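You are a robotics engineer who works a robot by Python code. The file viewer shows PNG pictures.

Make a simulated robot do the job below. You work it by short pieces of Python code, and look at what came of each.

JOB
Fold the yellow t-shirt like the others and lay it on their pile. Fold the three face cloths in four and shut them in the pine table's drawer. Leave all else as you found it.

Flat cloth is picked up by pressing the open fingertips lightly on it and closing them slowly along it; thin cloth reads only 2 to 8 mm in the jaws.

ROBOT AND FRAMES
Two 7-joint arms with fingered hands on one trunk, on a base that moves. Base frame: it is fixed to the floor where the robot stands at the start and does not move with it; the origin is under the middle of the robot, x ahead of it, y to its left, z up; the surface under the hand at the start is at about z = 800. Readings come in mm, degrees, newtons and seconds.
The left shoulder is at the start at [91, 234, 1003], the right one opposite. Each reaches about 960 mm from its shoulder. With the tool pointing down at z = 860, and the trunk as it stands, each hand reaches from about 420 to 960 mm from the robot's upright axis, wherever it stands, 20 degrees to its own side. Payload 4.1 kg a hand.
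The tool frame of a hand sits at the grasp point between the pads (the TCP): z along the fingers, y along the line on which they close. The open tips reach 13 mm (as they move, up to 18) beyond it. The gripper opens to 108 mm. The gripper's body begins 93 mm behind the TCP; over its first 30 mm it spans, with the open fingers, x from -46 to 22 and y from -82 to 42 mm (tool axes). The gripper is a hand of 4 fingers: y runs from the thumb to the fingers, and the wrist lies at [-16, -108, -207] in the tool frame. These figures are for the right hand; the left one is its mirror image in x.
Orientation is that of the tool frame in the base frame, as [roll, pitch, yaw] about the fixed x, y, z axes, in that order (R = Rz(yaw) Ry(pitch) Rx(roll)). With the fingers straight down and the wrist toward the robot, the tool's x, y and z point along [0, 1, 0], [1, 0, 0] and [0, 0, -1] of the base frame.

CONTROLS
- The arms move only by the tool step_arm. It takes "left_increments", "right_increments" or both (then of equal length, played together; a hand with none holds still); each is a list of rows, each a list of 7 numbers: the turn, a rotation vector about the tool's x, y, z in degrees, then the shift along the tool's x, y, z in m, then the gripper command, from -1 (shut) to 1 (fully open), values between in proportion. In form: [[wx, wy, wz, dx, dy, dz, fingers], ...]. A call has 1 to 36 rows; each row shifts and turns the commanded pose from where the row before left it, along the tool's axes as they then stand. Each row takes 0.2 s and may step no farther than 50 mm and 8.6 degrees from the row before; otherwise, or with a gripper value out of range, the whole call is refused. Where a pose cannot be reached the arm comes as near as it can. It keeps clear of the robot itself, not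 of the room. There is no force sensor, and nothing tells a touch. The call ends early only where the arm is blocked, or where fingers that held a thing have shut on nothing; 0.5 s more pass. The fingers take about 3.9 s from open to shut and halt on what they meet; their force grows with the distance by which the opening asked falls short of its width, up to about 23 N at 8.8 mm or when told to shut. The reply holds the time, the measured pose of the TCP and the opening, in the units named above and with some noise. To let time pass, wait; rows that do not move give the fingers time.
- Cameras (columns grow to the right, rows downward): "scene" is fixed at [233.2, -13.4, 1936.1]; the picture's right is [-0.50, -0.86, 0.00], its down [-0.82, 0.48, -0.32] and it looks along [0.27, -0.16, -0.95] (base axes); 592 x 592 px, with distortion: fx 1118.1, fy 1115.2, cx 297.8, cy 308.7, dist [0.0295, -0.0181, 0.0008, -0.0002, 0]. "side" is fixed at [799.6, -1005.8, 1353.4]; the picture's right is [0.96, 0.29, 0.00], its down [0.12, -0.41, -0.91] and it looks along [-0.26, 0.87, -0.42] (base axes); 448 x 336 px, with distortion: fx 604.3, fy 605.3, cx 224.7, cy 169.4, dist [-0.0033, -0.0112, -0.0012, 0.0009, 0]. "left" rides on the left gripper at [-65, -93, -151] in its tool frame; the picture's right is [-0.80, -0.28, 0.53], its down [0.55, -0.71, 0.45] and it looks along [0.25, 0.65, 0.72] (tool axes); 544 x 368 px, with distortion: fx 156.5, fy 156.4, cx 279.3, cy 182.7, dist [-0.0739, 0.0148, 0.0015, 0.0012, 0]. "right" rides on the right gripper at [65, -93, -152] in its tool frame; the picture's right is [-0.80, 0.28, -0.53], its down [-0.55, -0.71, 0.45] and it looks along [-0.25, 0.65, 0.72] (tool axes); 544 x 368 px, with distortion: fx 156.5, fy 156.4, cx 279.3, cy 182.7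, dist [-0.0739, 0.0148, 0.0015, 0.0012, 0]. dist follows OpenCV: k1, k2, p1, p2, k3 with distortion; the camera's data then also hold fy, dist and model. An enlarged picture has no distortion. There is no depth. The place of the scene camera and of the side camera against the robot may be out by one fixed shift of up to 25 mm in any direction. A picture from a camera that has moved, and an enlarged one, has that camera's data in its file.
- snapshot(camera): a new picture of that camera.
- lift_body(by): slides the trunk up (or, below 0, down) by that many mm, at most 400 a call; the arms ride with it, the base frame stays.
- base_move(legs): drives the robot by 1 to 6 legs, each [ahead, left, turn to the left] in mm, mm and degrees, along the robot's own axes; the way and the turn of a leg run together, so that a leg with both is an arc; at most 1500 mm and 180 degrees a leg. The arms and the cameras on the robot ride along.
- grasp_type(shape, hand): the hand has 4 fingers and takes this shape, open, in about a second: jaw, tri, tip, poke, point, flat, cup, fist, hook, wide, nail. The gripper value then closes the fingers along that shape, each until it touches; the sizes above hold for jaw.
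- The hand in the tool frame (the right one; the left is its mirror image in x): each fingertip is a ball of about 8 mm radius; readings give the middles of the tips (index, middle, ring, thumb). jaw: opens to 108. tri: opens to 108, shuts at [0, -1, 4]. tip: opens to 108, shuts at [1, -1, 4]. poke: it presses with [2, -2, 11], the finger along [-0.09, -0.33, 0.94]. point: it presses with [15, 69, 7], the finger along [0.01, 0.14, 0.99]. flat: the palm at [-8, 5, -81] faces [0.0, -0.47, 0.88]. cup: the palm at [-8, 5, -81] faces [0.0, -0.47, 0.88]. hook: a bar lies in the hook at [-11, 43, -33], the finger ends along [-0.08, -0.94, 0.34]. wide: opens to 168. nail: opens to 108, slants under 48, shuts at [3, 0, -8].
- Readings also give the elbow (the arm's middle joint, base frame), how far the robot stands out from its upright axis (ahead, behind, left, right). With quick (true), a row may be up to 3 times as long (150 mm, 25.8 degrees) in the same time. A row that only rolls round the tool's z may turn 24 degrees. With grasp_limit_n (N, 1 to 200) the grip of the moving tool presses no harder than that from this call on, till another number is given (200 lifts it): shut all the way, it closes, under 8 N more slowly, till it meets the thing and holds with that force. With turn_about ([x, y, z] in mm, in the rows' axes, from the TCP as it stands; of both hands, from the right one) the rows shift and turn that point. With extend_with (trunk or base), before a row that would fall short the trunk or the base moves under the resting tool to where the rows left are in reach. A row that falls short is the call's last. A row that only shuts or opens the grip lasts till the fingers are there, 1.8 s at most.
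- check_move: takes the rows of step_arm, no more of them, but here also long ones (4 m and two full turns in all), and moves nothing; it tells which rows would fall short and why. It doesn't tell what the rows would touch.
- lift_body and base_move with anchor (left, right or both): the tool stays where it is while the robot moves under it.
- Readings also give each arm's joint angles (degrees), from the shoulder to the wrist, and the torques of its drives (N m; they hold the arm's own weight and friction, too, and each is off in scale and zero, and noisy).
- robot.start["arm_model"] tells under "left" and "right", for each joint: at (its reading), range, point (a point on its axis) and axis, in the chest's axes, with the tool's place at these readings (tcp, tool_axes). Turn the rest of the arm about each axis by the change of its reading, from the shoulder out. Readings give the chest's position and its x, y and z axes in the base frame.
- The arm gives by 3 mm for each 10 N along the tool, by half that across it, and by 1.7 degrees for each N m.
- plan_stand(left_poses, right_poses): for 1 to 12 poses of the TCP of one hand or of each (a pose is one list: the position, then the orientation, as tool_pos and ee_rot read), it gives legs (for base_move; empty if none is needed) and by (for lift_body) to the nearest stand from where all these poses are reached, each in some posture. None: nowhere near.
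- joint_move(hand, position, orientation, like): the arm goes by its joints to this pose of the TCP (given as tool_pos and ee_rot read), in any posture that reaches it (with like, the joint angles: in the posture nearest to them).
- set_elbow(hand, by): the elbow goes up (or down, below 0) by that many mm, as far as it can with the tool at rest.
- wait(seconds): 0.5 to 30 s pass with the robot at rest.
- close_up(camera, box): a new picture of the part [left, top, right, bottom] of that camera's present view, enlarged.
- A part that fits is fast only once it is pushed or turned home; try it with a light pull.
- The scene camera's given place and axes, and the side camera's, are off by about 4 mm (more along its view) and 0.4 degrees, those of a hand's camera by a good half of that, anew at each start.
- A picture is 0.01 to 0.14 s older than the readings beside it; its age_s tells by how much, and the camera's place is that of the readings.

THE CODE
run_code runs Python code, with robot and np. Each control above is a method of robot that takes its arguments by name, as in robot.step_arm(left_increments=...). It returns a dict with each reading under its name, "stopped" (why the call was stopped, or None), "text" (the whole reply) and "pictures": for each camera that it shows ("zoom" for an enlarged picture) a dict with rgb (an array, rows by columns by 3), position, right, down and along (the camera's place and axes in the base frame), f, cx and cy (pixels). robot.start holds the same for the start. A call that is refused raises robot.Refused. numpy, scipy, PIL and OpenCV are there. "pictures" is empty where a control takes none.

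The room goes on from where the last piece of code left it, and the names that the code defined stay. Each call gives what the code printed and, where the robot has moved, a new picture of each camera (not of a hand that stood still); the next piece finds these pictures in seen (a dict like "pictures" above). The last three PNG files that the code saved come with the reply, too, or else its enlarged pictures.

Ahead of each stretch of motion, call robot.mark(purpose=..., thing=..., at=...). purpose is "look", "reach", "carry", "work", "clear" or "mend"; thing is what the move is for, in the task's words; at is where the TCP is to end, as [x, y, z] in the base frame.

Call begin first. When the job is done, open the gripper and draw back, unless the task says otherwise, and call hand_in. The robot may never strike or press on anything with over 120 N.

Request:
begin()

```text
The code runs in /workdir/runs/start0.
time: 0.0
left_tool_pos: [594.2, 146.6, 921.5]
left_ee_rot: [-179.9, 0.0, 90.0]
left_finger_gap: 107.8
left_shape: jaw
left_fingertips: [[-8.8, 61.5, 4.6], [9.7, 61.4, 4.3], [28.4, 62.0, -0.3], [7.3, -61.2, 1.8]]
left_joint angles: [75.6, 58.5, -51.3, 130.3, 63.9, -98.4, 81.6]
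left_joint torques: [18.77, 10.61, 10.57, 0.79, -1.52, 0.2, 0.17]
left_elbow: [390.0, 475.0, 1018.0]
right_tool_pos: [568.3, -337.8, 1013.6]
right_ee_rot: [-179.9, 0.0, 90.0]
right_finger_gap: 107.9
right_shape: jaw
right_fingertips: [[8.6, 60.9, 4.9], [-9.3, 61.7, 4.1], [-28.3, 61.9, 0.1], [-6.8, -60.9, 1.3]]
right_joint angles: [66.9, 80.7, -25.5, 102.7, -99.1, 94.6, -144.9]
right_joint torques: [16.15, 9.63, 8.4, -1.21, 0.17, -0.51, -0.01]
right_elbow: [269.0, -570.0, 1055.0]
trunk travel left (down, up): [-494.0, 446.0]
robot x, y, heading: [-2.4, 2.0, -0.0]
stands out: [680.0, 290.0, 550.0, 650.0]
chest position: [3.9, -0.8, 986.7]
chest axes: [[1.0, 0.0, -0.0039], [0.0, 1.0, 0.0007], [0.0039, -0.0007, 1.0]]
at 0 s; pictures: scene, right, left, side
```

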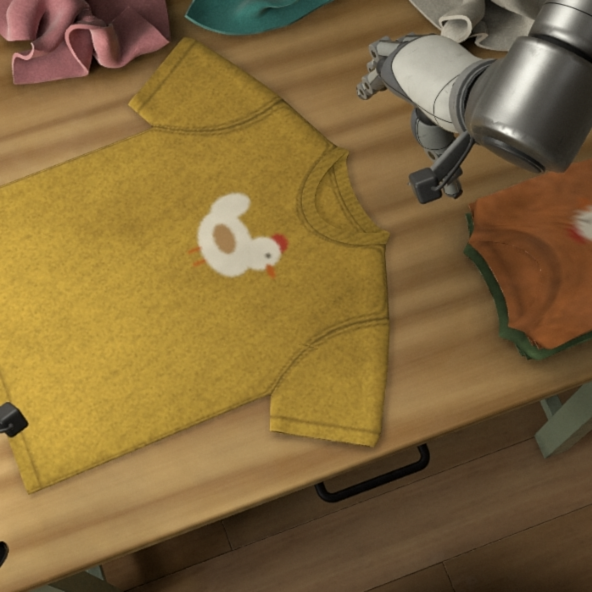

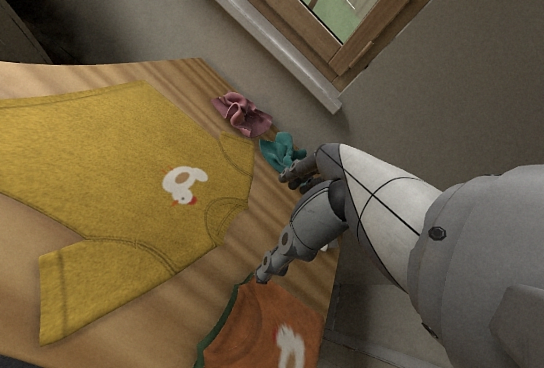

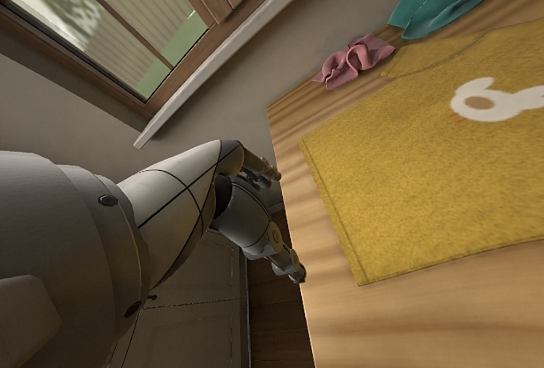

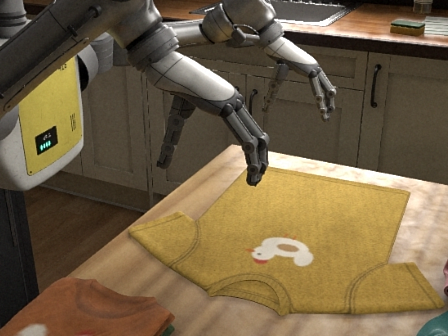

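```python
import numpy as np, cv2, json
from PIL import Image
print(robot.start.keys())
for k,p in robot.start['pictures'].items():
    print(k, {a:(b if a!='rgb' else b.shape) for a,b in p.items()})
print(robot.start['arm_model'])
print([m for m in dir(robot) if not m.startswith('_')])
import os; print(os.getcwd(), os.listdir('.'))
for k,p in robot.start['pictures'].items():
    im=Image.fromarray(p['rgb']); im=im.resize((im.width*2,im.height*2),Image.LANCZOS); im.save(f'start_{k}.png')
```

```text
dict_keys(['stopped', 'text', 'time', 'left_tool_pos', 'left_ee_rot', 'left_finger_gap', 'left_shape', 'left_fingertips', 'left_joint angles', 'left_joint torques', 'left_elbow', 'right_tool_pos', 'right_ee_rot', 'right_finger_gap', 'right_shape', 'right_fingertips', 'right_joint angles', 'right_joint torques', 'right_elbow', 'trunk travel left (down, up)', 'robot x, y, heading', 'stands out', 'chest position', 'chest axes', 'pictures', 'arm_model'])
scene {'position': array([ 233.2,  -13.4, 1936.1]), 'right': array([-0.5027, -0.8644,  0.    ]), 'down': array([-0.82  ,  0.4769, -0.3164]), 'along': array([ 0.2735, -0.159 , -0.9486]), 'f': 1118.1, 'cx': 297.8, 'cy': 308.7, 'fy': 1115.2, 'dist': array([ 0.0295, -0.0181,  0.0008, -0.0002,  0.    ]), 'model': 'radial', 'age_s': 0.052, 'rgb': (592, 592, 3)}
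right {'position': array([ 475.5, -272.9, 1165.2]), 'right': array([ 0.283 , -0.7975,  0.5328]), 'down': array([-0.7071, -0.5488, -0.446 ]), 'along': array([ 0.648 , -0.2505, -0.7193]), 'f': 156.5, 'cx': 279.3, 'cy': 182.7, 'fy': 156.4, 'dist': array([-0.0739,  0.0148,  0.0015,  0.0012,  0.    ]), 'model': 'radial', 'age_s': 0.027, 'rgb': (368, 544, 3)}
left {'position': array([ 502.3,   82.2, 1072.8]), 'right': array([-0.2835, -0.7978, -0.5321]), 'down': array([-0.7056,  0.5493, -0.4477]), 'along': array([ 0.6494,  0.2486, -0.7186]), 'f': 156.5, 'cx': 279.3, 'cy': 182.7, 'fy': 156.4, 'dist': array([-0.0739,  0.0148,  0.0015,  0.0012,  0.    ]), 'model': 'radial', 'age_s': 0.022, 'rgb': (368, 544, 3)}
side {'position': array([  799.6, -1005.8,  1353.4]), 'right': array([0.9584, 0.2853, 0.    ]), 'down': array([ 0.1208, -0.4056, -0.906 ]), 'along': array([-0.2585,  0.8684, -0.4232]), 'f': 604.3, 'cx': 224.7, 'cy': 169.4, 'fy': 605.3, 'dist': array([-0.0033, -0.0112, -0.0012,  0.0009,  0.    ]), 'model': 'radial', 'age_s': 0.087, 'rgb': (336, 448, 3)}
{'left': {'at': [75.64, 58.47, -51.34, 130.31, 63.93, -98.42, 81.56], 'range': [[-66.0, 170.0], [-23.0, 147.0], [-147.0, 147.0], [2.0, 144.0], [-164.0, 164.0], [-115.0, 115.0], [-172.0, 172.0]], 'point': [[66.1, 166.4, 0.4], [87.1, 235.2, 16.1], [170.8, 313.9, 18.3], [386.4, 475.5, 32.5], [420.1, 374.3, 60.5], [477.4, 164.3, 145.7], [510.8, 164.3, 102.0]], 'axis': [[0.0012, -0.9556, -0.2948], [0.2444, -0.2856, 0.9267], [-0.7279, -0.6854, -0.0193], [0.2094, -0.1954, -0.9581], [-0.0269, 0.9783, -0.2054], [-0.786, -0.1477, -0.6004], [-0.6071, 0.0004, 0.7947]], 'slides': [False, False, False, False, False, False, False], 'tcp': [587.0, 148.0, -60.5], 'tool_axes': [[-0.0004, 1.0, -0.0009], [1.0, 0.0004, 0.0066], [0.0066, -0.0009,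 -1.0]]}, 'right': {'at': [66.86, 80.68, -25.51, 102.67, -99.06, 94.65, -144.89], 'range': [[-66.0, 170.0], [-23.0, 147.0], [-147.0, 147.0], [2.0, 144.0], [-164.0, 164.0], [-115.0, 115.0], [-172.0, 172.0]], 'point': [[66.1, -164.9, 0.7], [86.1, -234.6, 13.4], [133.2, -338.8, 24.8], [265.3, -569.6, 70.1], [346.2, -534.2, 136.2], [451.0, -352.1, 238.5], [484.3, -352.2, 194.8]], 'axis': [[-0.0012, -0.9551, 0.2962], [-0.3896, -0.2724, -0.8798], [0.41, -0.9067, 0.0992], [-0.5765, -0.1734, 0.7985], [0.5996, 0.5741, 0.5576], [-0.4573, 0.8176, -0.3499], [0.606, -0.0015, -0.7955]], 'slides': [False, False, False, False, False, False, False], 'tcp': [560.3, -336.3, 32.1], 'tool_axes': [[0.0002, 1.0, -0.0017], [1.0, -0.0002, 0.0052], [0.0052, -0.0017, -1.0]]}}
['Refused', 'start']
/workdir/runs/start0 ['now.json', '.link', '.new', '.mark', '.shown', 'printed.txt', 'pics']
at 0 s; pictures: start_right.png, start_left.png, start_side.png
```

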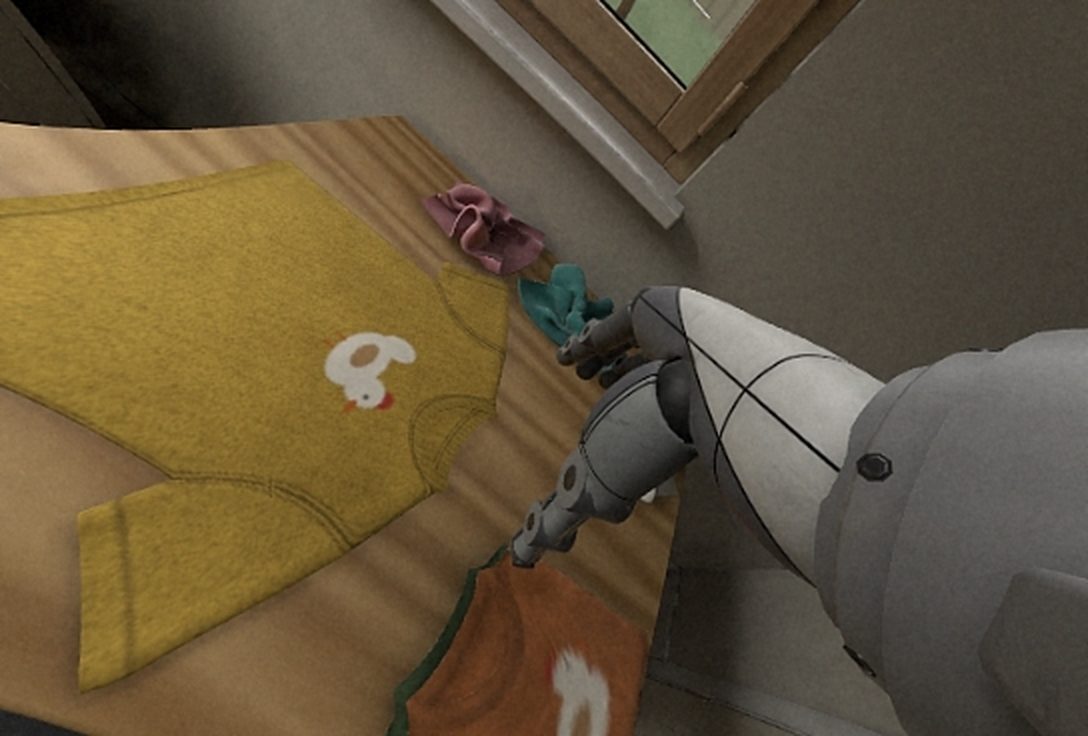

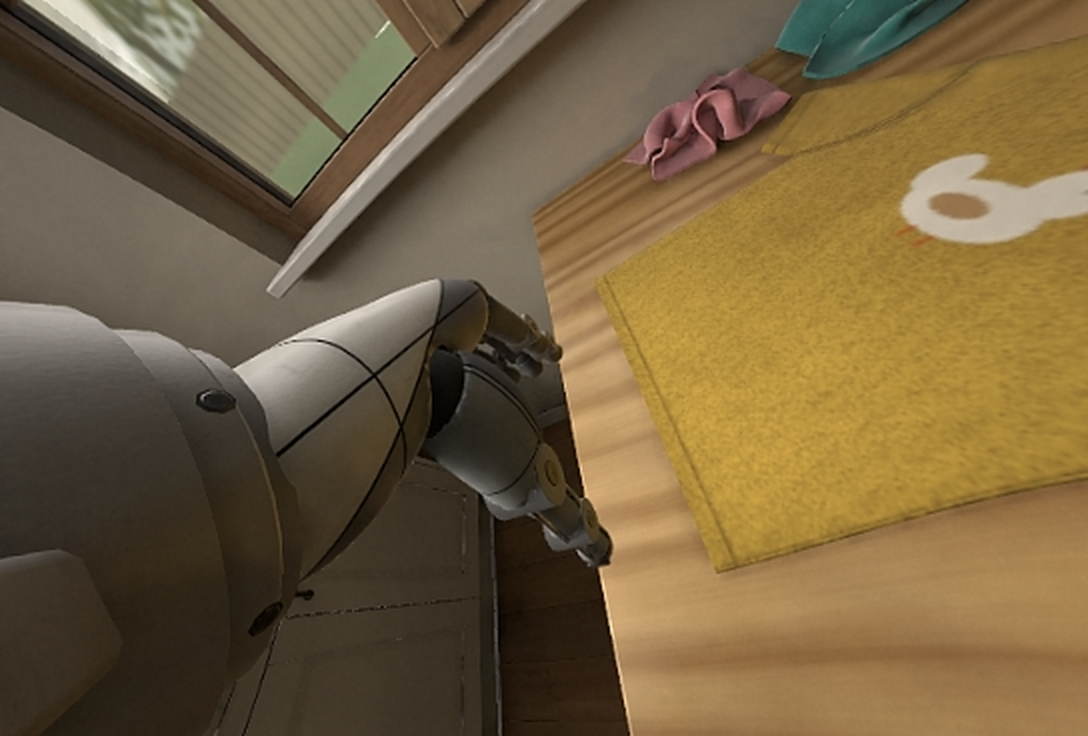

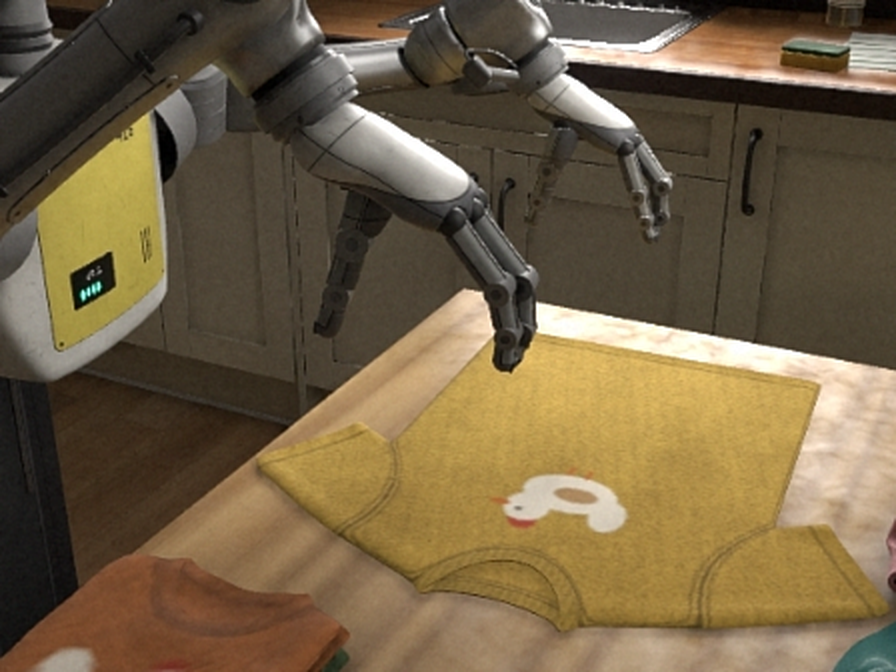

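```python
from scipy.spatial.transform import Rotation as Rot, Slerp
from PIL import ImageDraw
def camK(p):
    K=np.array([[p['f'],0,p['cx']],[0,p.get('fy',p['f']),p['cy']],[0,0,1.]])
    d=np.array(p.get('dist',np.zeros(5)),float)
    R=np.array([p['right'],p['down'],p['along']],float)
    return K,d,R,np.array(p['position'],float)
def proj(p,X):
    K,d,R,c=camK(p); X=np.asarray(X,float).reshape(-1,3)
    Y=(X-c)@R.T; z=Y[:,2]; x=Y[:,0]/z; y=Y[:,1]/z
    r2=x*x+y*y; k=1+d[0]*r2+d[1]*r2**2+d[4]*r2**3
    xd=x*k+2*d[2]*x*y+d[3]*(r2+2*x*x); yd=y*k+d[2]*(r2+2*y*y)+2*d[3]*x*y
    uv=np.stack([K[0,0]*xd+K[0,2],K[1,1]*yd+K[1,2]],1)
    uv[z<=1]=-1e4
    return uv
def ray(p,uv):
    K,d,R,c=camK(p)
    n=cv2.undistortPointsIter(np.array(uv,float).reshape(-1,1,2),K,d,None,None,(3,100,1e-9)).reshape(-1,2)
    D=np.c_[n,np.ones(len(n))]@R
    return c,D/np.linalg.norm(D,axis=1,keepdims=True)
def onz(p,uv,z=800):
    c,D=ray(p,uv); t=(z-c[2])/D[:,2]
    return np.round(c+D*t[:,None],1)
def tri(*obs):
    A=np.zeros((3,3));b=np.zeros(3);L=[]
    for p,uv in obs:
        c,D=ray(p,uv);D=D[0];M=np.eye(3)-np.outer(D,D);A+=M;b+=M@c;L.append((M,c))
    X=np.linalg.solve(A,b)
    return np.round(X,1),[round(float(np.linalg.norm(M@(X-c))),1) for M,c in L]
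def ortho(p,x0=300,x1=1150,y0=-800,y1=350,z=800,s=1.0,grid=100,name=None):
    # picture: up = +x, left = +y
    xs=np.arange(x1,x0,-1/s); ys=np.arange(y1,y0,-1/s)
    XX,YY=np.meshgrid(xs,ys,indexing='ij')
    uv=proj(p,np.stack([XX,YY,np.full_like(XX,z)],-1)).reshape(*XX.shape,2).astype(np.float32)
    im=cv2.remap(p['rgb'],uv[...,0],uv[...,1],cv2.INTER_CUBIC)
    im=Image.fromarray(im); d=ImageDraw.Draw(im,'RGBA')
    if grid:
        for x in range(int(np.ceil(x0/grid)*grid),int(x1)+1,grid):
            d.line([(0,(x1-x)*s),(im.width,(x1-x)*s)],fill=(255,255,255,70)); d.text((2,(x1-x)*s),str(x),fill=(0,255,255,255))
        for y in range(int(np.ceil(y0/grid)*grid),int(y1)+1,grid):
            d.line([((y1-y)*s,0),((y1-y)*s,im.height)],fill=(255,255,255,70)); d.text(((y1-y)*s+2,2),str(y),fill=(0,255,255,255))
    if name: im.save(name)
    return im
S0=robot.start['pictures']
ortho(S0['scene'],name='o_scene.png'); ortho(S0['right'],name='o_right.png'); ortho(S0['left'],name='o_left.png')
# sleeve corners
print(tri((S0['scene'],(378,445)),(S0['side'],(129,231)),(S0['right'],(40,345))))
print(tri((S0['scene'],(271,430)),(S0['side'],(180,211.5)),(S0['right'],(39.5,256.5))))
print(tri((S0['scene'],(30,492)),(S0['left'],(359,286))))
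print(tri((S0['scene'],(129,104)),(S0['side'],(413,262.5)),(S0['right'],(221,131))))
```

```text
(array([ 384.7, -197.8,  822.4]), [3.5, 3.8, 7.0])
(array([ 448.5, -115.9,  823.6]), [8.3, 2.3, 10.6])
(array([504.4, 114.6, 887.2]), [3.6, 3.6])
(array([ 853.5, -158. ,  811.7]), [9.3, 7.5, 14.9])
at 0 s; pictures: o_scene.png, o_right.png, o_left.png
```

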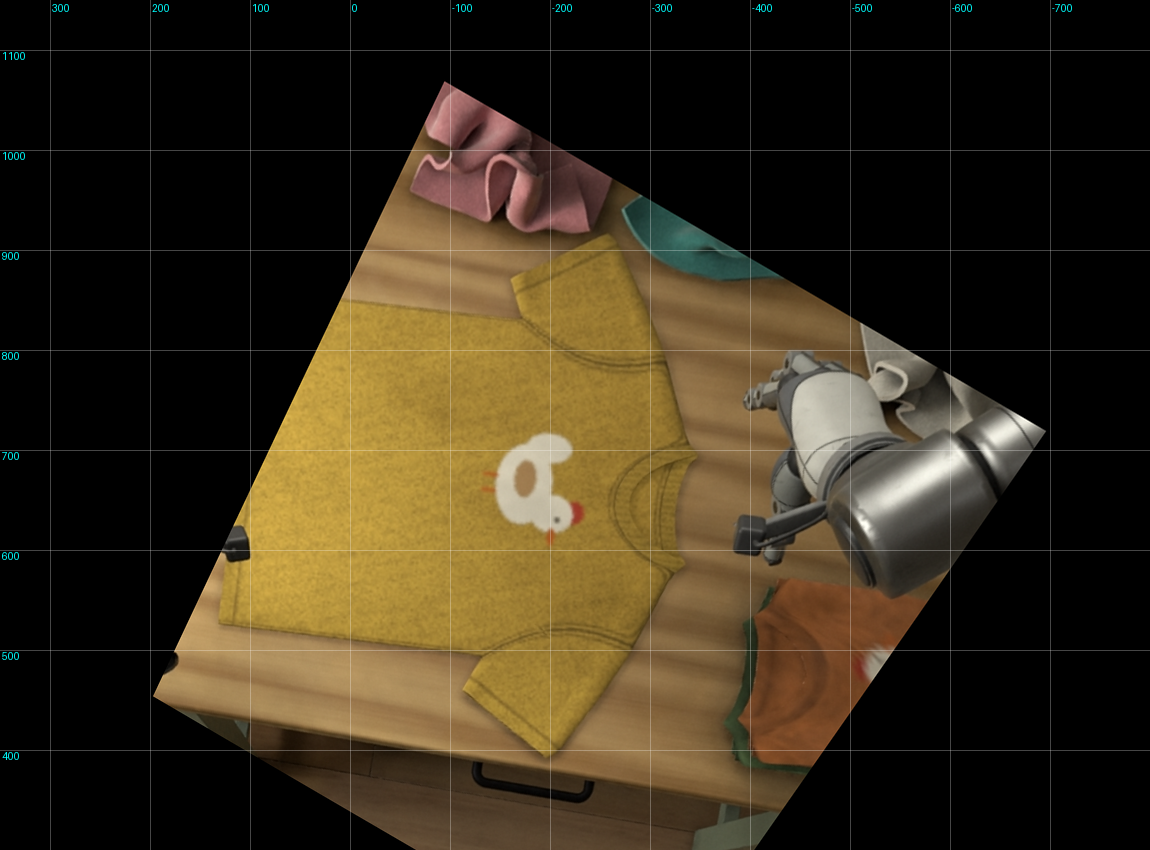

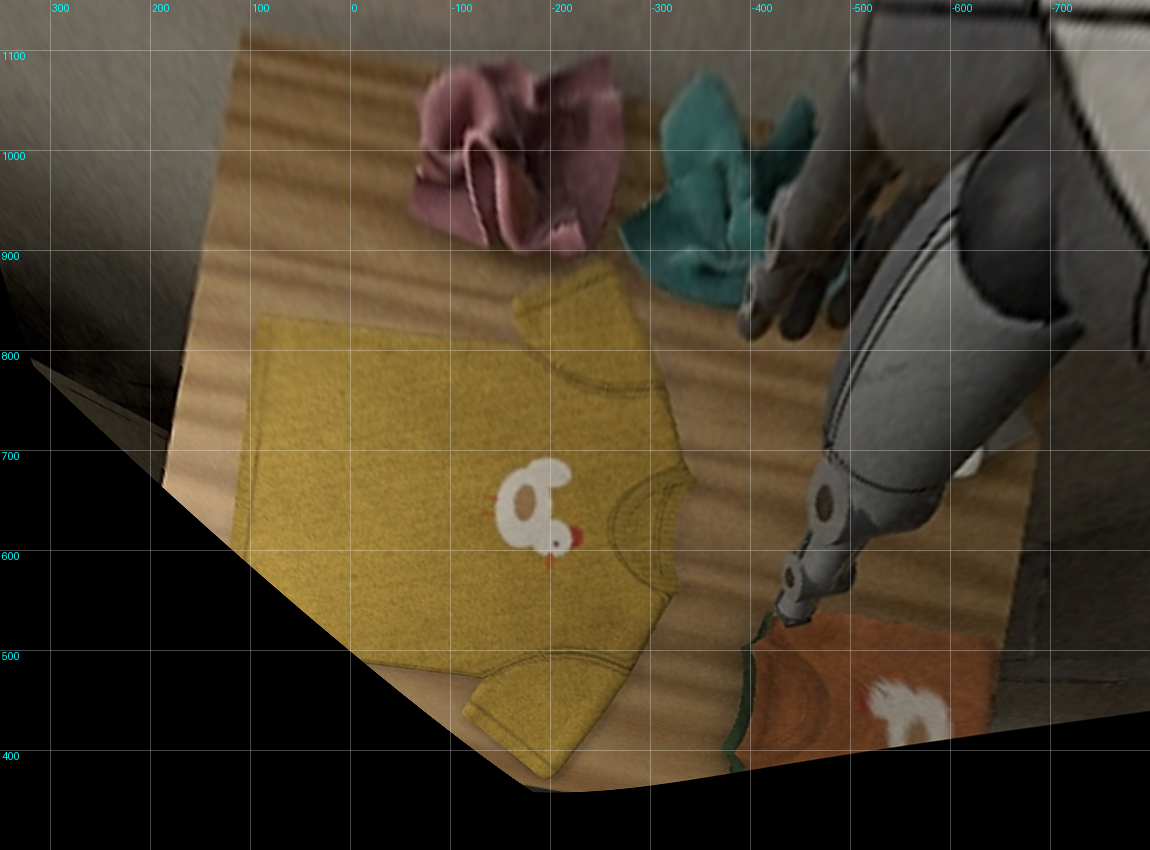

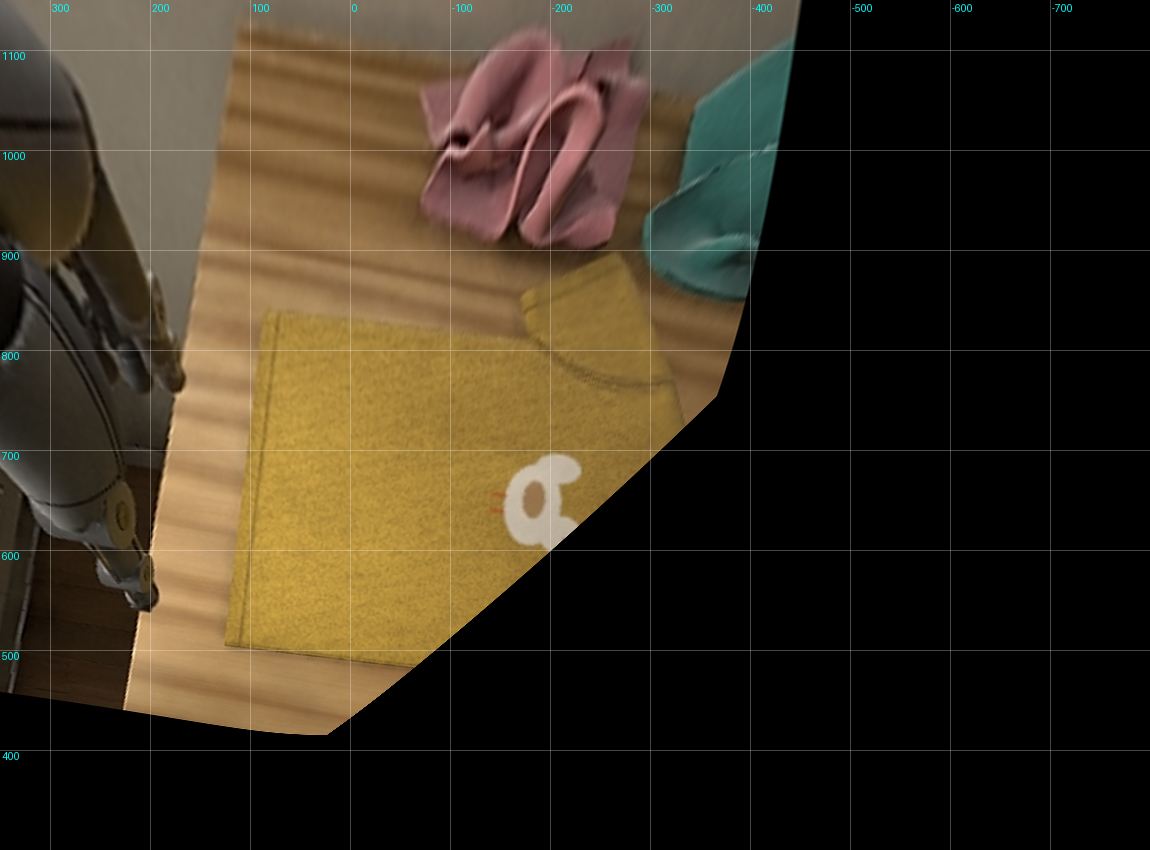

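```python
def zoom(cam,box,name=None):
    r=robot.close_up(camera=cam,box=[int(v) for v in box]); p=r['pictures']['zoom']
    if name: Image.fromarray(p['rgb']).save(name)
    return p
z1=zoom('scene',[440,140,592,380],'z1.png')
z2=zoom('side',[0,250,200,336],'z2.png')
z3=zoom('right',[180,250,360,368],'z3.png')
print({a:(b if a!='rgb' else b.shape) for a,b in z3.items()})
```

```text
{'position': array([ 475.5, -272.9, 1165.2]), 'right': array([ 0.283 , -0.7975,  0.5328]), 'down': array([-0.7071, -0.5488, -0.446 ]), 'along': array([ 0.648 , -0.2505, -0.7193]), 'f': 431.2, 'cx': 302.0, 'cy': -188.0, 'age_s': 0.027, 'rgb': (371, 544, 3)}
at 0 s; pictures: z1.png, z2.png, z3.png
```

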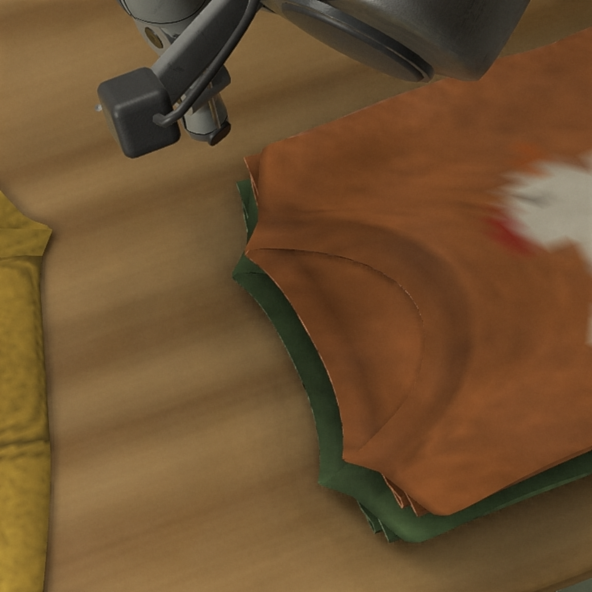

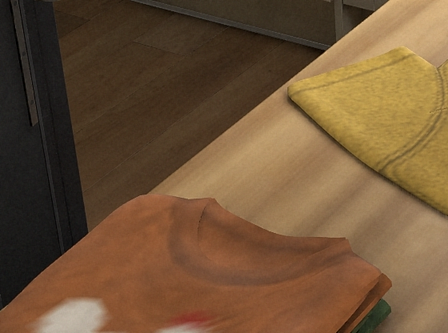

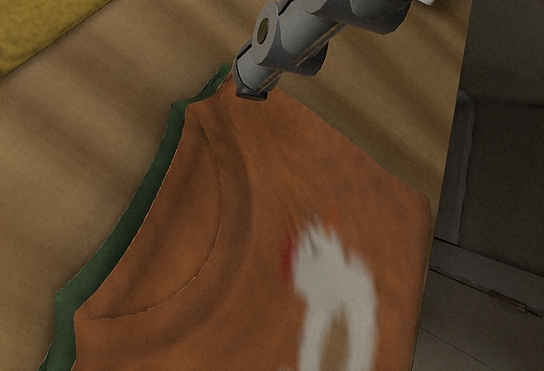

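```python
z4=zoom('side',[195,265,305,325],'z1.png')
z5=zoom('scene',[280,130,400,260],'z2.png')
z6=zoom('left',[310,220,400,300],'z3.png')
```

```text
at 0 s; pictures: z1.png, z2.png, z3.png
```

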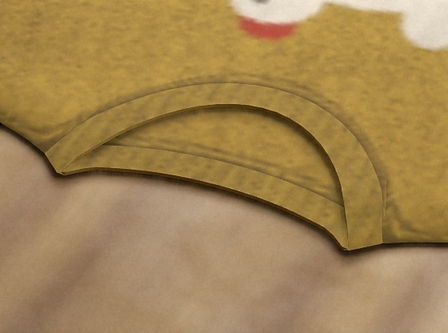

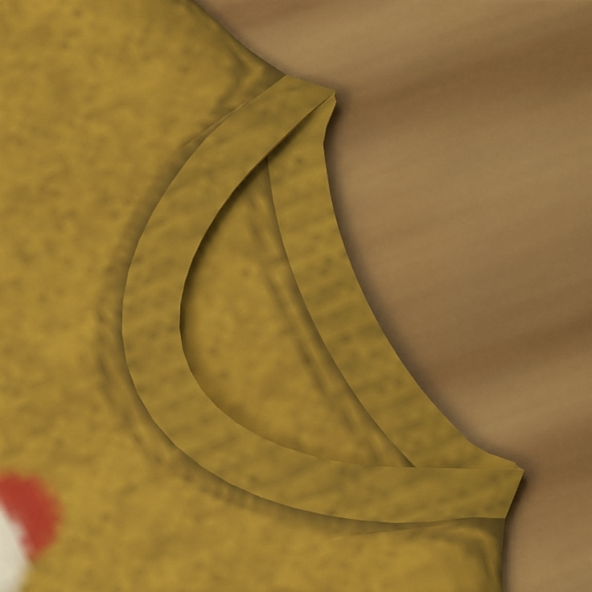

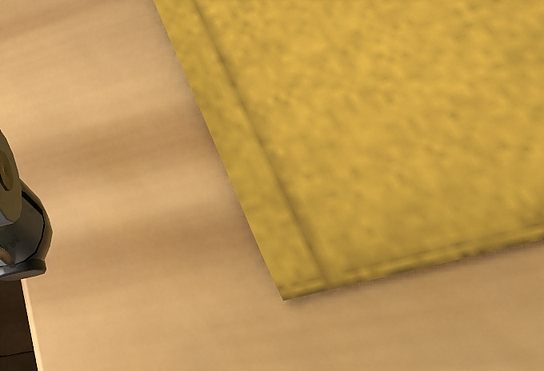

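```python
z7=zoom('right',[200,80,320,180],'z1.png')
z8=zoom('left',[300,0,480,100],'z2.png')
z9=zoom('scene',[290,380,592,560],'z3.png')
```

```text
at 0 s; pictures: z1.png, z2.png, z3.png
```

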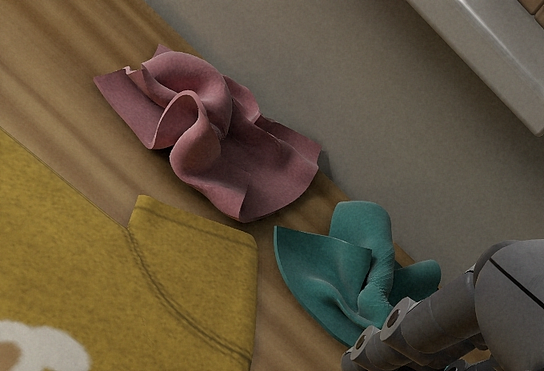

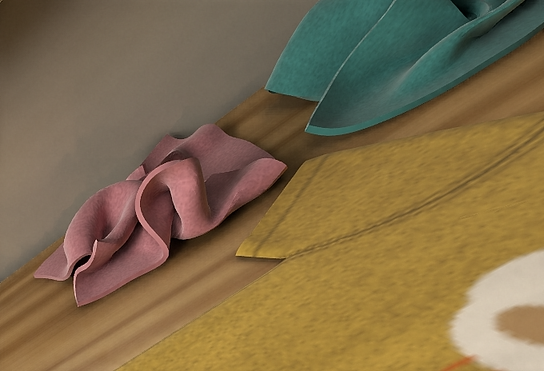

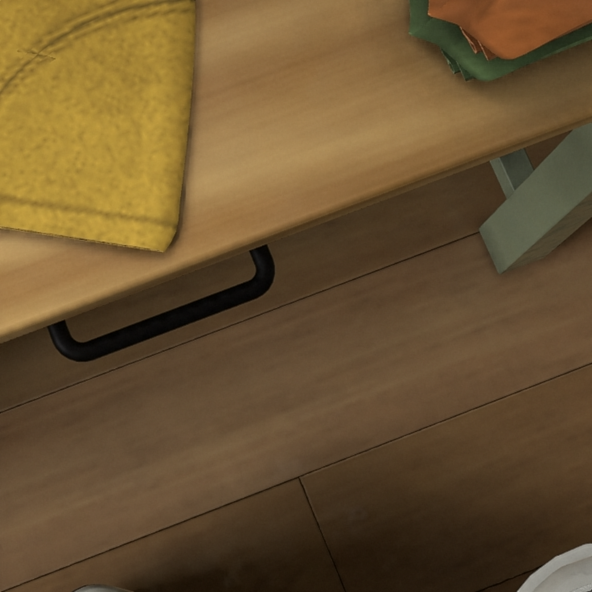

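```python
import time
CORR={}   # camera corrections: name -> (shift, rotvec)
def fix(p,cam):
    if cam not in CORR: return p
    q=dict(p); sh,rv=CORR[cam]; R=Rot.from_rotvec(rv,degrees=True).as_matrix()
    if cam in('scene','side'):
        q['position']=np.array(p['position'])+sh
        for k in('right','down','along'): q[k]=R@np.array(p[k])
    else:
        M=np.array([p['right'],p['down'],p['along']]).T
        q['position']=np.array(p['position'])+M@sh
        M2=M@R
        q['right'],q['down'],q['along']=M2[:,0],M2[:,1],M2[:,2]
    return q
def snap(cam):
    return robot.snapshot(camera=cam)['pictures'][cam]
def tiles(cam,x0,x1,y0,y1,z=800,n=3):
    p=snap(cam); H,W=p['rgb'].shape[:2]
    XX,YY=np.meshgrid(np.linspace(x0,x1,40),np.linspace(y0,y1,40))
    uv=proj(fix(p,cam),np.stack([XX,YY,np.full_like(XX,z)],-1))
    uv=uv[(uv[:,0]>=0)&(uv[:,0]<W)&(uv[:,1]>=0)&(uv[:,1]<H)]
    T=[p]
    if len(uv)==0: return T
    w,h=W/n,H/n
    a0,b0=uv.min(0);a1,b1=uv.max(0)
    na=max(1,int(np.ceil((a1-a0)/(w*0.85))));nb=max(1,int(np.ceil((b1-b0)/(h*0.85))))
    for i in range(na):
        for j in range(nb):
            ca=a0+(a1-a0)*(i+.5)/na; cb=b0+(b1-b0)*(j+.5)/nb
            l=np.clip(ca-w/2,0,W-w);t=np.clip(cb-h/2,0,H-h)
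            if ((uv[:,0]>=l)&(uv[:,0]<=l+w)&(uv[:,1]>=t)&(uv[:,1]<=t+h)).sum()==0: continue
            T.append(zoom(cam,[l,t,l+w,t+h]))
    return T
def mosaic(T,cam,x0,x1,y0,y1,z=800,s=1.0,grid=50,name=None,gain=1.0,raw=False):
    xs=x1-np.arange(int((x1-x0)*s))/s; ys=y1-np.arange(int((y1-y0)*s))/s
    XX,YY=np.meshgrid(xs,ys,indexing='ij'); P=np.stack([XX,YY,np.full_like(XX,z)],-1)
    out=np.zeros((*XX.shape,3),np.uint8); best=np.full(XX.shape,-1.0)
    for i,p in enumerate(T):
        p=fix(p,cam);H,W=p['rgb'].shape[:2]
        uv=proj(p,P).reshape(*XX.shape,2).astype(np.float32)
        m=np.minimum(np.minimum(uv[...,0],W-1-uv[...,0]),np.minimum(uv[...,1],H-1-uv[...,1]))
        if i==0 and len(T)>1: m=np.where(m>0,0.01,-1)
        im=cv2.remap(p['rgb'],uv[...,0],uv[...,1],cv2.INTER_LINEAR)
        k=(m>best)&(m>0); out[k]=im[k]; best[k]=m[k]
    if gain!=1: out=np.clip(out*float(gain),0,255).astype(np.uint8)
    if raw: return out
    im=Image.fromarray(out); d=ImageDraw.Draw(im,'RGBA')
    if grid:
        for x in range(int(np.ceil(x0/grid)*grid),int(x1)+1,grid):
            d.line([(0,(x1-x)*s),(im.width,(x1-x)*s)],fill=(255,255,255,60)); d.text((2,(x1-x)*s),str(x),fill=(0,255,255,255))
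        for y in range(int(np.ceil(y0/grid)*grid),int(y1)+1,grid):
            d.line([((y1-y)*s,0),((y1-y)*s,im.height)],fill=(255,255,255,60)); d.text(((y1-y)*s+2,2),str(y),fill=(0,255,255,255))
    if name: im.save(name)
    return im
t0=time.time()
REG=(300,1150,-750,300)
T0={c:tiles(c,*REG,n=3) for c in ('scene','side','left','right')}
print({c:len(T0[c]) for c in T0},time.time()-t0)
for c in ('side','left','right'): mosaic(T0[c],c,*REG,z=804,s=1.2,name=f'm_{c}.png',gain=1.3 if c=='right' else 1)
```

```text
{'scene': 17, 'side': 13, 'left': 13, 'right': 13} 30.079241514205933
at 0 s; pictures: m_side.png, m_left.png, m_right.png
```

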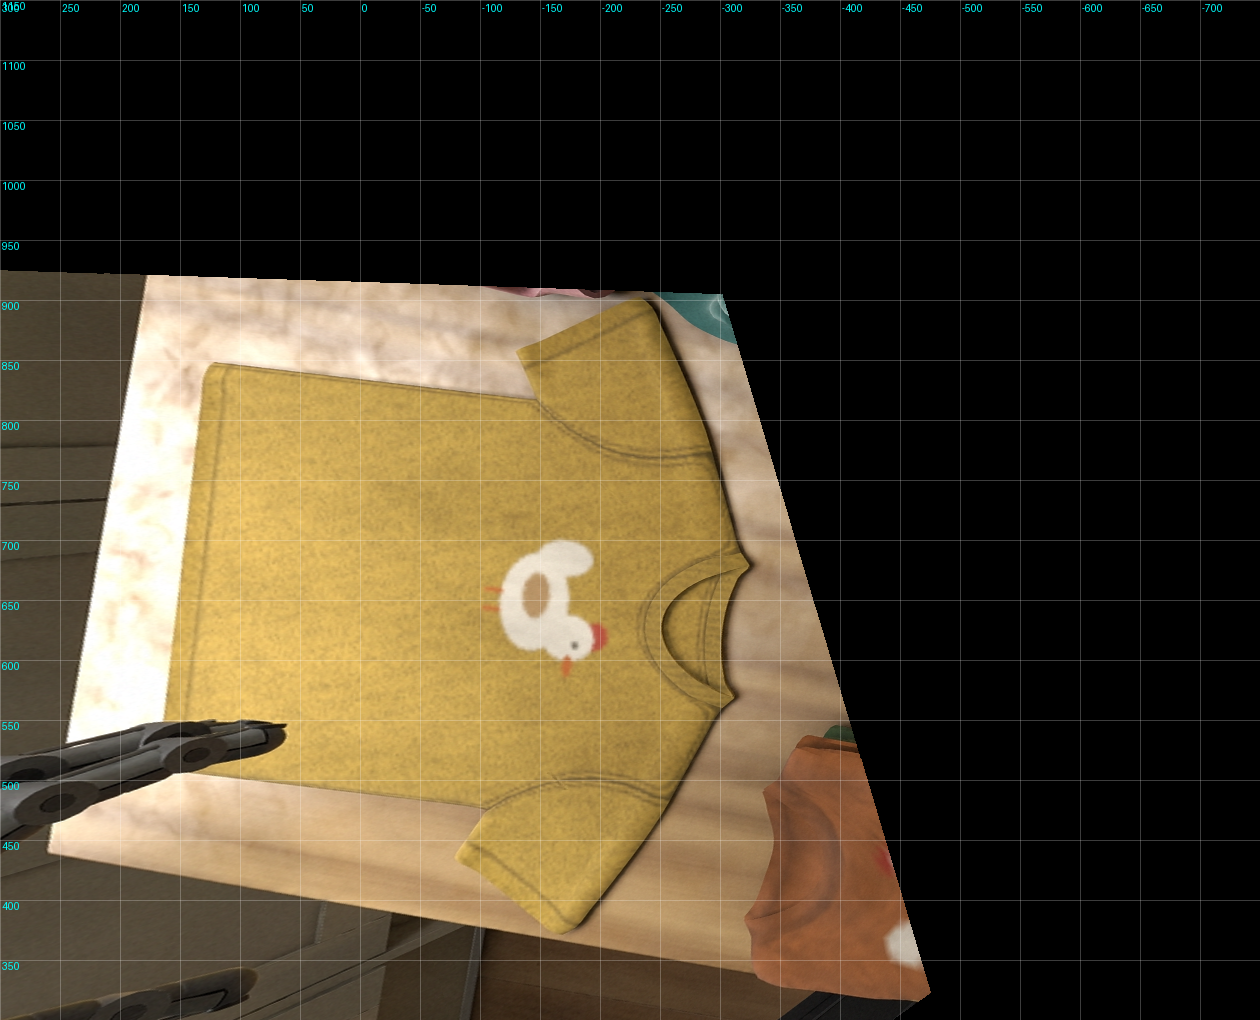

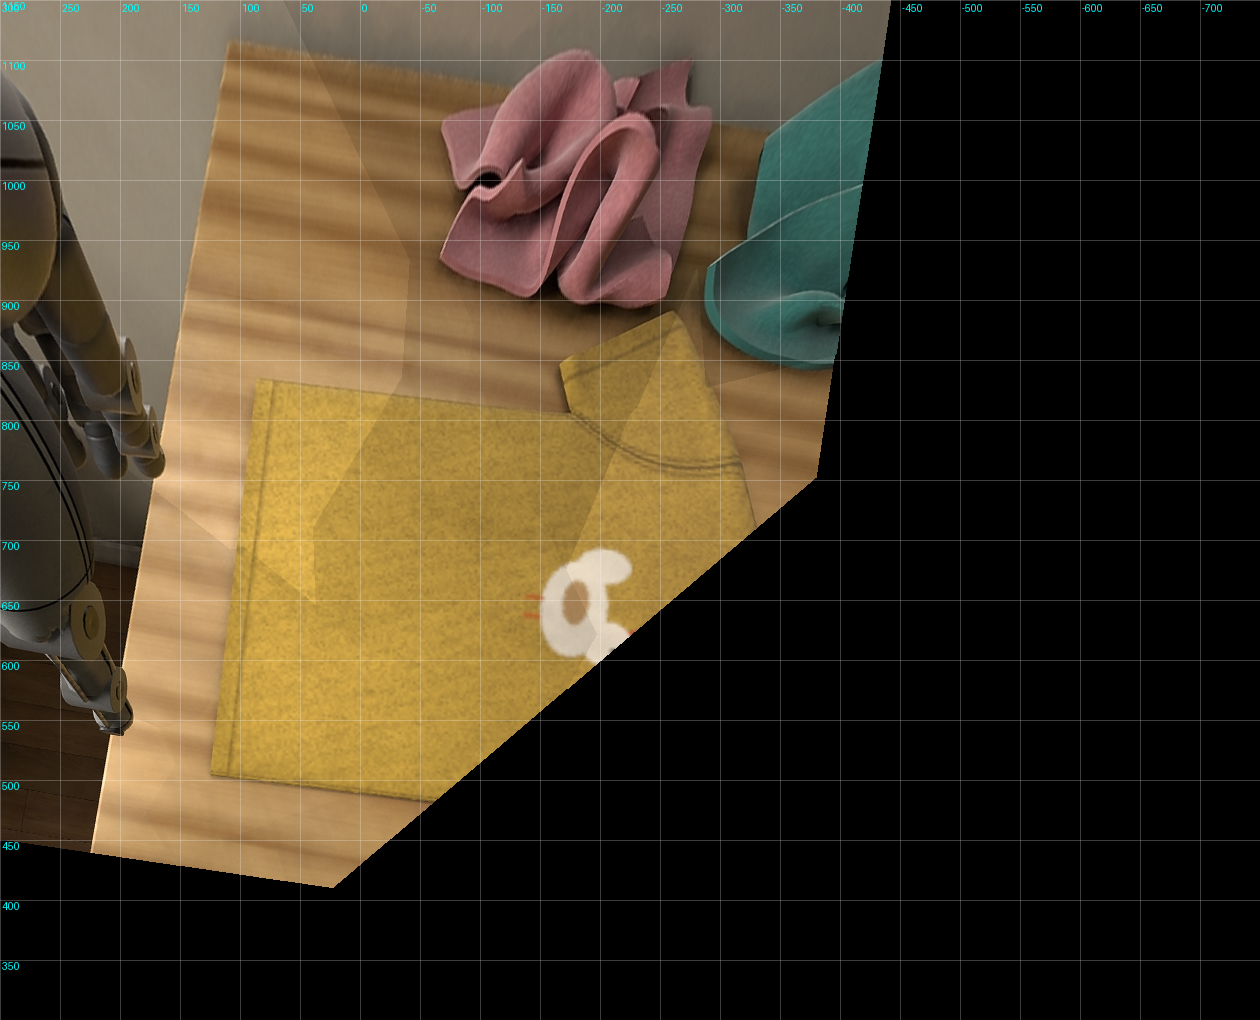

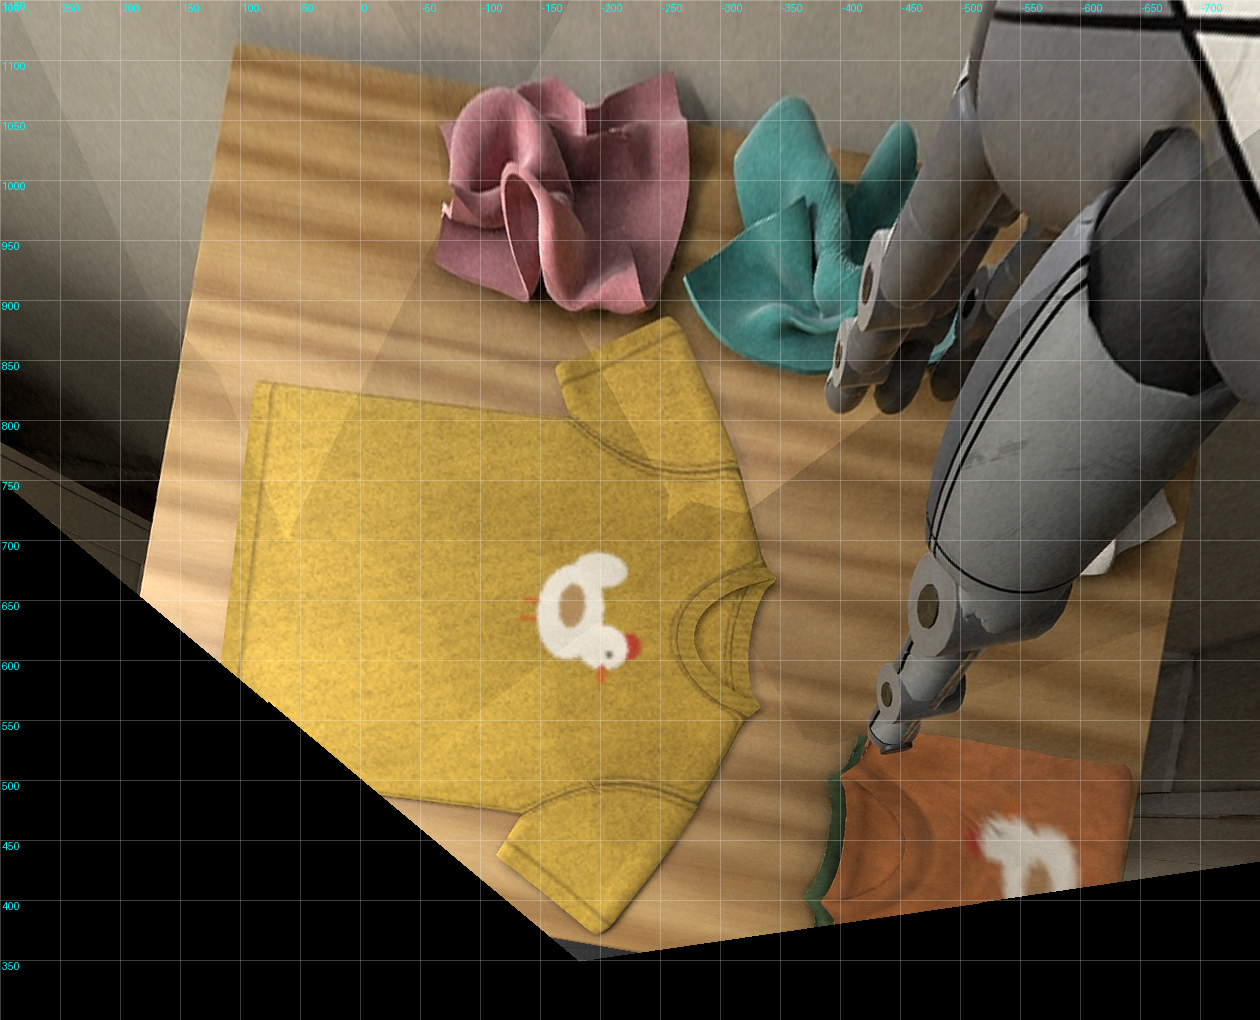

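```python
from scipy.optimize import least_squares
s=1.5; x0,x1,y0,y1=REG; zz=804
O={c:mosaic(T0[c],c,*REG,z=zz,s=s,raw=True) for c in T0}
def hp(im):
    g=cv2.cvtColor(im,cv2.COLOR_RGB2GRAY).astype(np.float32)+5; g=np.log(g)
    return np.clip(cv2.GaussianBlur(g,(0,0),2.0)-cv2.GaussianBlur(g,(0,0),8),-.05,.05)
H={c:hp(O[c]) for c in O}
guess={'scene':(22,0),'side':(8,30),'left':(3,-2),'right':(0,0)}
def w2p(x,y): return int(round((x1-x)*s)),int(round((y1-y)*s))
obs=[]
pts=[(x,y) for x in range(530,800,45) for y in range(-280,90,45)]+[(420,-190),(830,-240)]
for (x,y) in pts:
    ref='right' if O['right'][w2p(x-25,y+25)].sum()>0 else 'left'
    i,j=w2p(x,y); r=36; tp=H[ref][i-r:i+r+1,j-r:j+r+1]
    o={ref:(x1-i/s,y1-j/s)}
    for c in O:
        if c==ref: continue
        i2,j2=w2p(x+guess[c][0],y+guess[c][1]); R_=r+22
        if O[c][i2-R_:i2+R_,j2-R_:j2+R_].sum(2).min()==0: continue
        m=cv2.matchTemplate(H[c][i2-R_:i2+R_+1,j2-R_:j2+R_+1],tp,cv2.TM_CCOEFF_NORMED)
        _,mx,_,loc=cv2.minMaxLoc(m)
        if mx>0.55: o[c]=(x1-(i2+loc[1]-22)/s,y1-(j2+loc[0]-22)/s)
    if len(o)>1: obs.append(o)
print(len(obs),{c:sum(c in o for o in obs) for c in O})
cams=['scene','side','left','right']
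UV=[{c:proj(T0[c][0],[*o[c],zz])[0] for c in o} for o in obs]
def setc(v):
    for k,c in enumerate(cams):
        CORR[c]=(v[6*k:6*k+3]+(v[24:27] if k<2 else 0),v[6*k+3:6*k+6])
def res(v):
    setc(v); z=v[27]; r=[]
    for u in UV:
        P=[]
        for c in u:
            cc,D=ray(fix(T0[c][0],c),u[c]); P.append((cc+D[0]*(z-cc[2])/D[0,2])[:2])
        P=np.array(P); r+=list((P-P.mean(0)).ravel()/0.7)
    for k in range(4):
        r+=list(v[6*k:6*k+3]/(4 if k<2 else 2))+list(v[6*k+3:6*k+6]/(0.4 if k<2 else 0.22))
    r+=list(v[24:27]/15)
    return np.array(r)
v0=np.zeros(28);v0[27]=804
sol=least_squares(res,v0,loss='soft_l1'); setc(sol.x)
print(np.round(sol.x,2), np.std(sol.fun)); print(CORR)
print('sd z',np.sqrt(np.linalg.inv(sol.jac.T@sol.jac)[27,27]))
```

```text
56 {'scene': 47, 'side': 54, 'left': 37, 'right': 51}
[-1.6500e+00 -1.4000e+00 -6.9000e-01  9.0000e-02  3.0000e-02 -1.4000e-01
  7.8000e-01  1.0900e+00 -3.0000e-02 -1.3000e-01 -3.0000e-02 -7.0000e-02
  2.9000e-01  6.6000e-01  5.6000e-01 -0.0000e+00  7.0000e-02  1.4000e-01
  8.6000e-01 -6.3000e-01 -4.5000e-01  1.0000e-02 -6.0000e-02 -6.0000e-02
 -1.5520e+01 -3.9100e+00 -1.3380e+01  8.0554e+02] 0.25937722856236234
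{'scene': (array([-17.17324562,  -5.31625246, -14.07049962]), array([ 0.09294734,  0.03036959, -0.13696088])), 'side': (array([-14.74227588,  -2.81988147, -13.40740824]), array([-0.12840087, -0.03290798, -0.07186218])), 'left': (array([0.28644282, 0.66467134, 0.56413297]), array([-0.00150518,  0.06605467,  0.13657615])), 'right': (array([ 0.85511169, -0.630172  , -0.44746923]), array([ 0.01062695, -0.05568846, -0.06037359]))}
sd z 2.1253277315562813
at 0 s; pictures: none, as the robot has not moved
```

```python
mosaic(T0['scene'],'scene',300,1080,-700,220,z=805.5,s=1.4,name='m_scene.png')
mosaic(T0['scene'],'scene',300,600,-700,-300,z=835,s=2.5,name='m_pile1.png')
mosaic(T0['right'],'right',300,600,-700,-300,z=835,s=2.5,name='m_pile2.png',gain=1.4)
# pile collar tips, triangulated
f1=fix(z1,'scene');f2=fix(z2,'side');f3=fix(z3,'right')
print(tri((f1,(247,251)),(f2,(347,238)),(f3,(186,106))))
print(tri((f1,(344,460)),(f2,(213,198)),(f3,(75,317))))
print(tri((f1,(233,275)),(f3,(172,104))))
print(tri((f1,(319,482)),(f3,(55,292))))
```

```text
(array([ 502.1, -391.6,  832. ]), [1.1, 0.5, 1.1])
(array([ 403.8, -376.9,  831.6]), [0.2, 0.4, 0.5])
(array([ 500.8, -387.4,  813.5]), [0.4, 0.4])
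(array([ 404.9, -368.9,  809.1]), [0.6, 0.6])
at 0 s; pictures: m_scene.png, m_pile1.png, m_pile2.png
```

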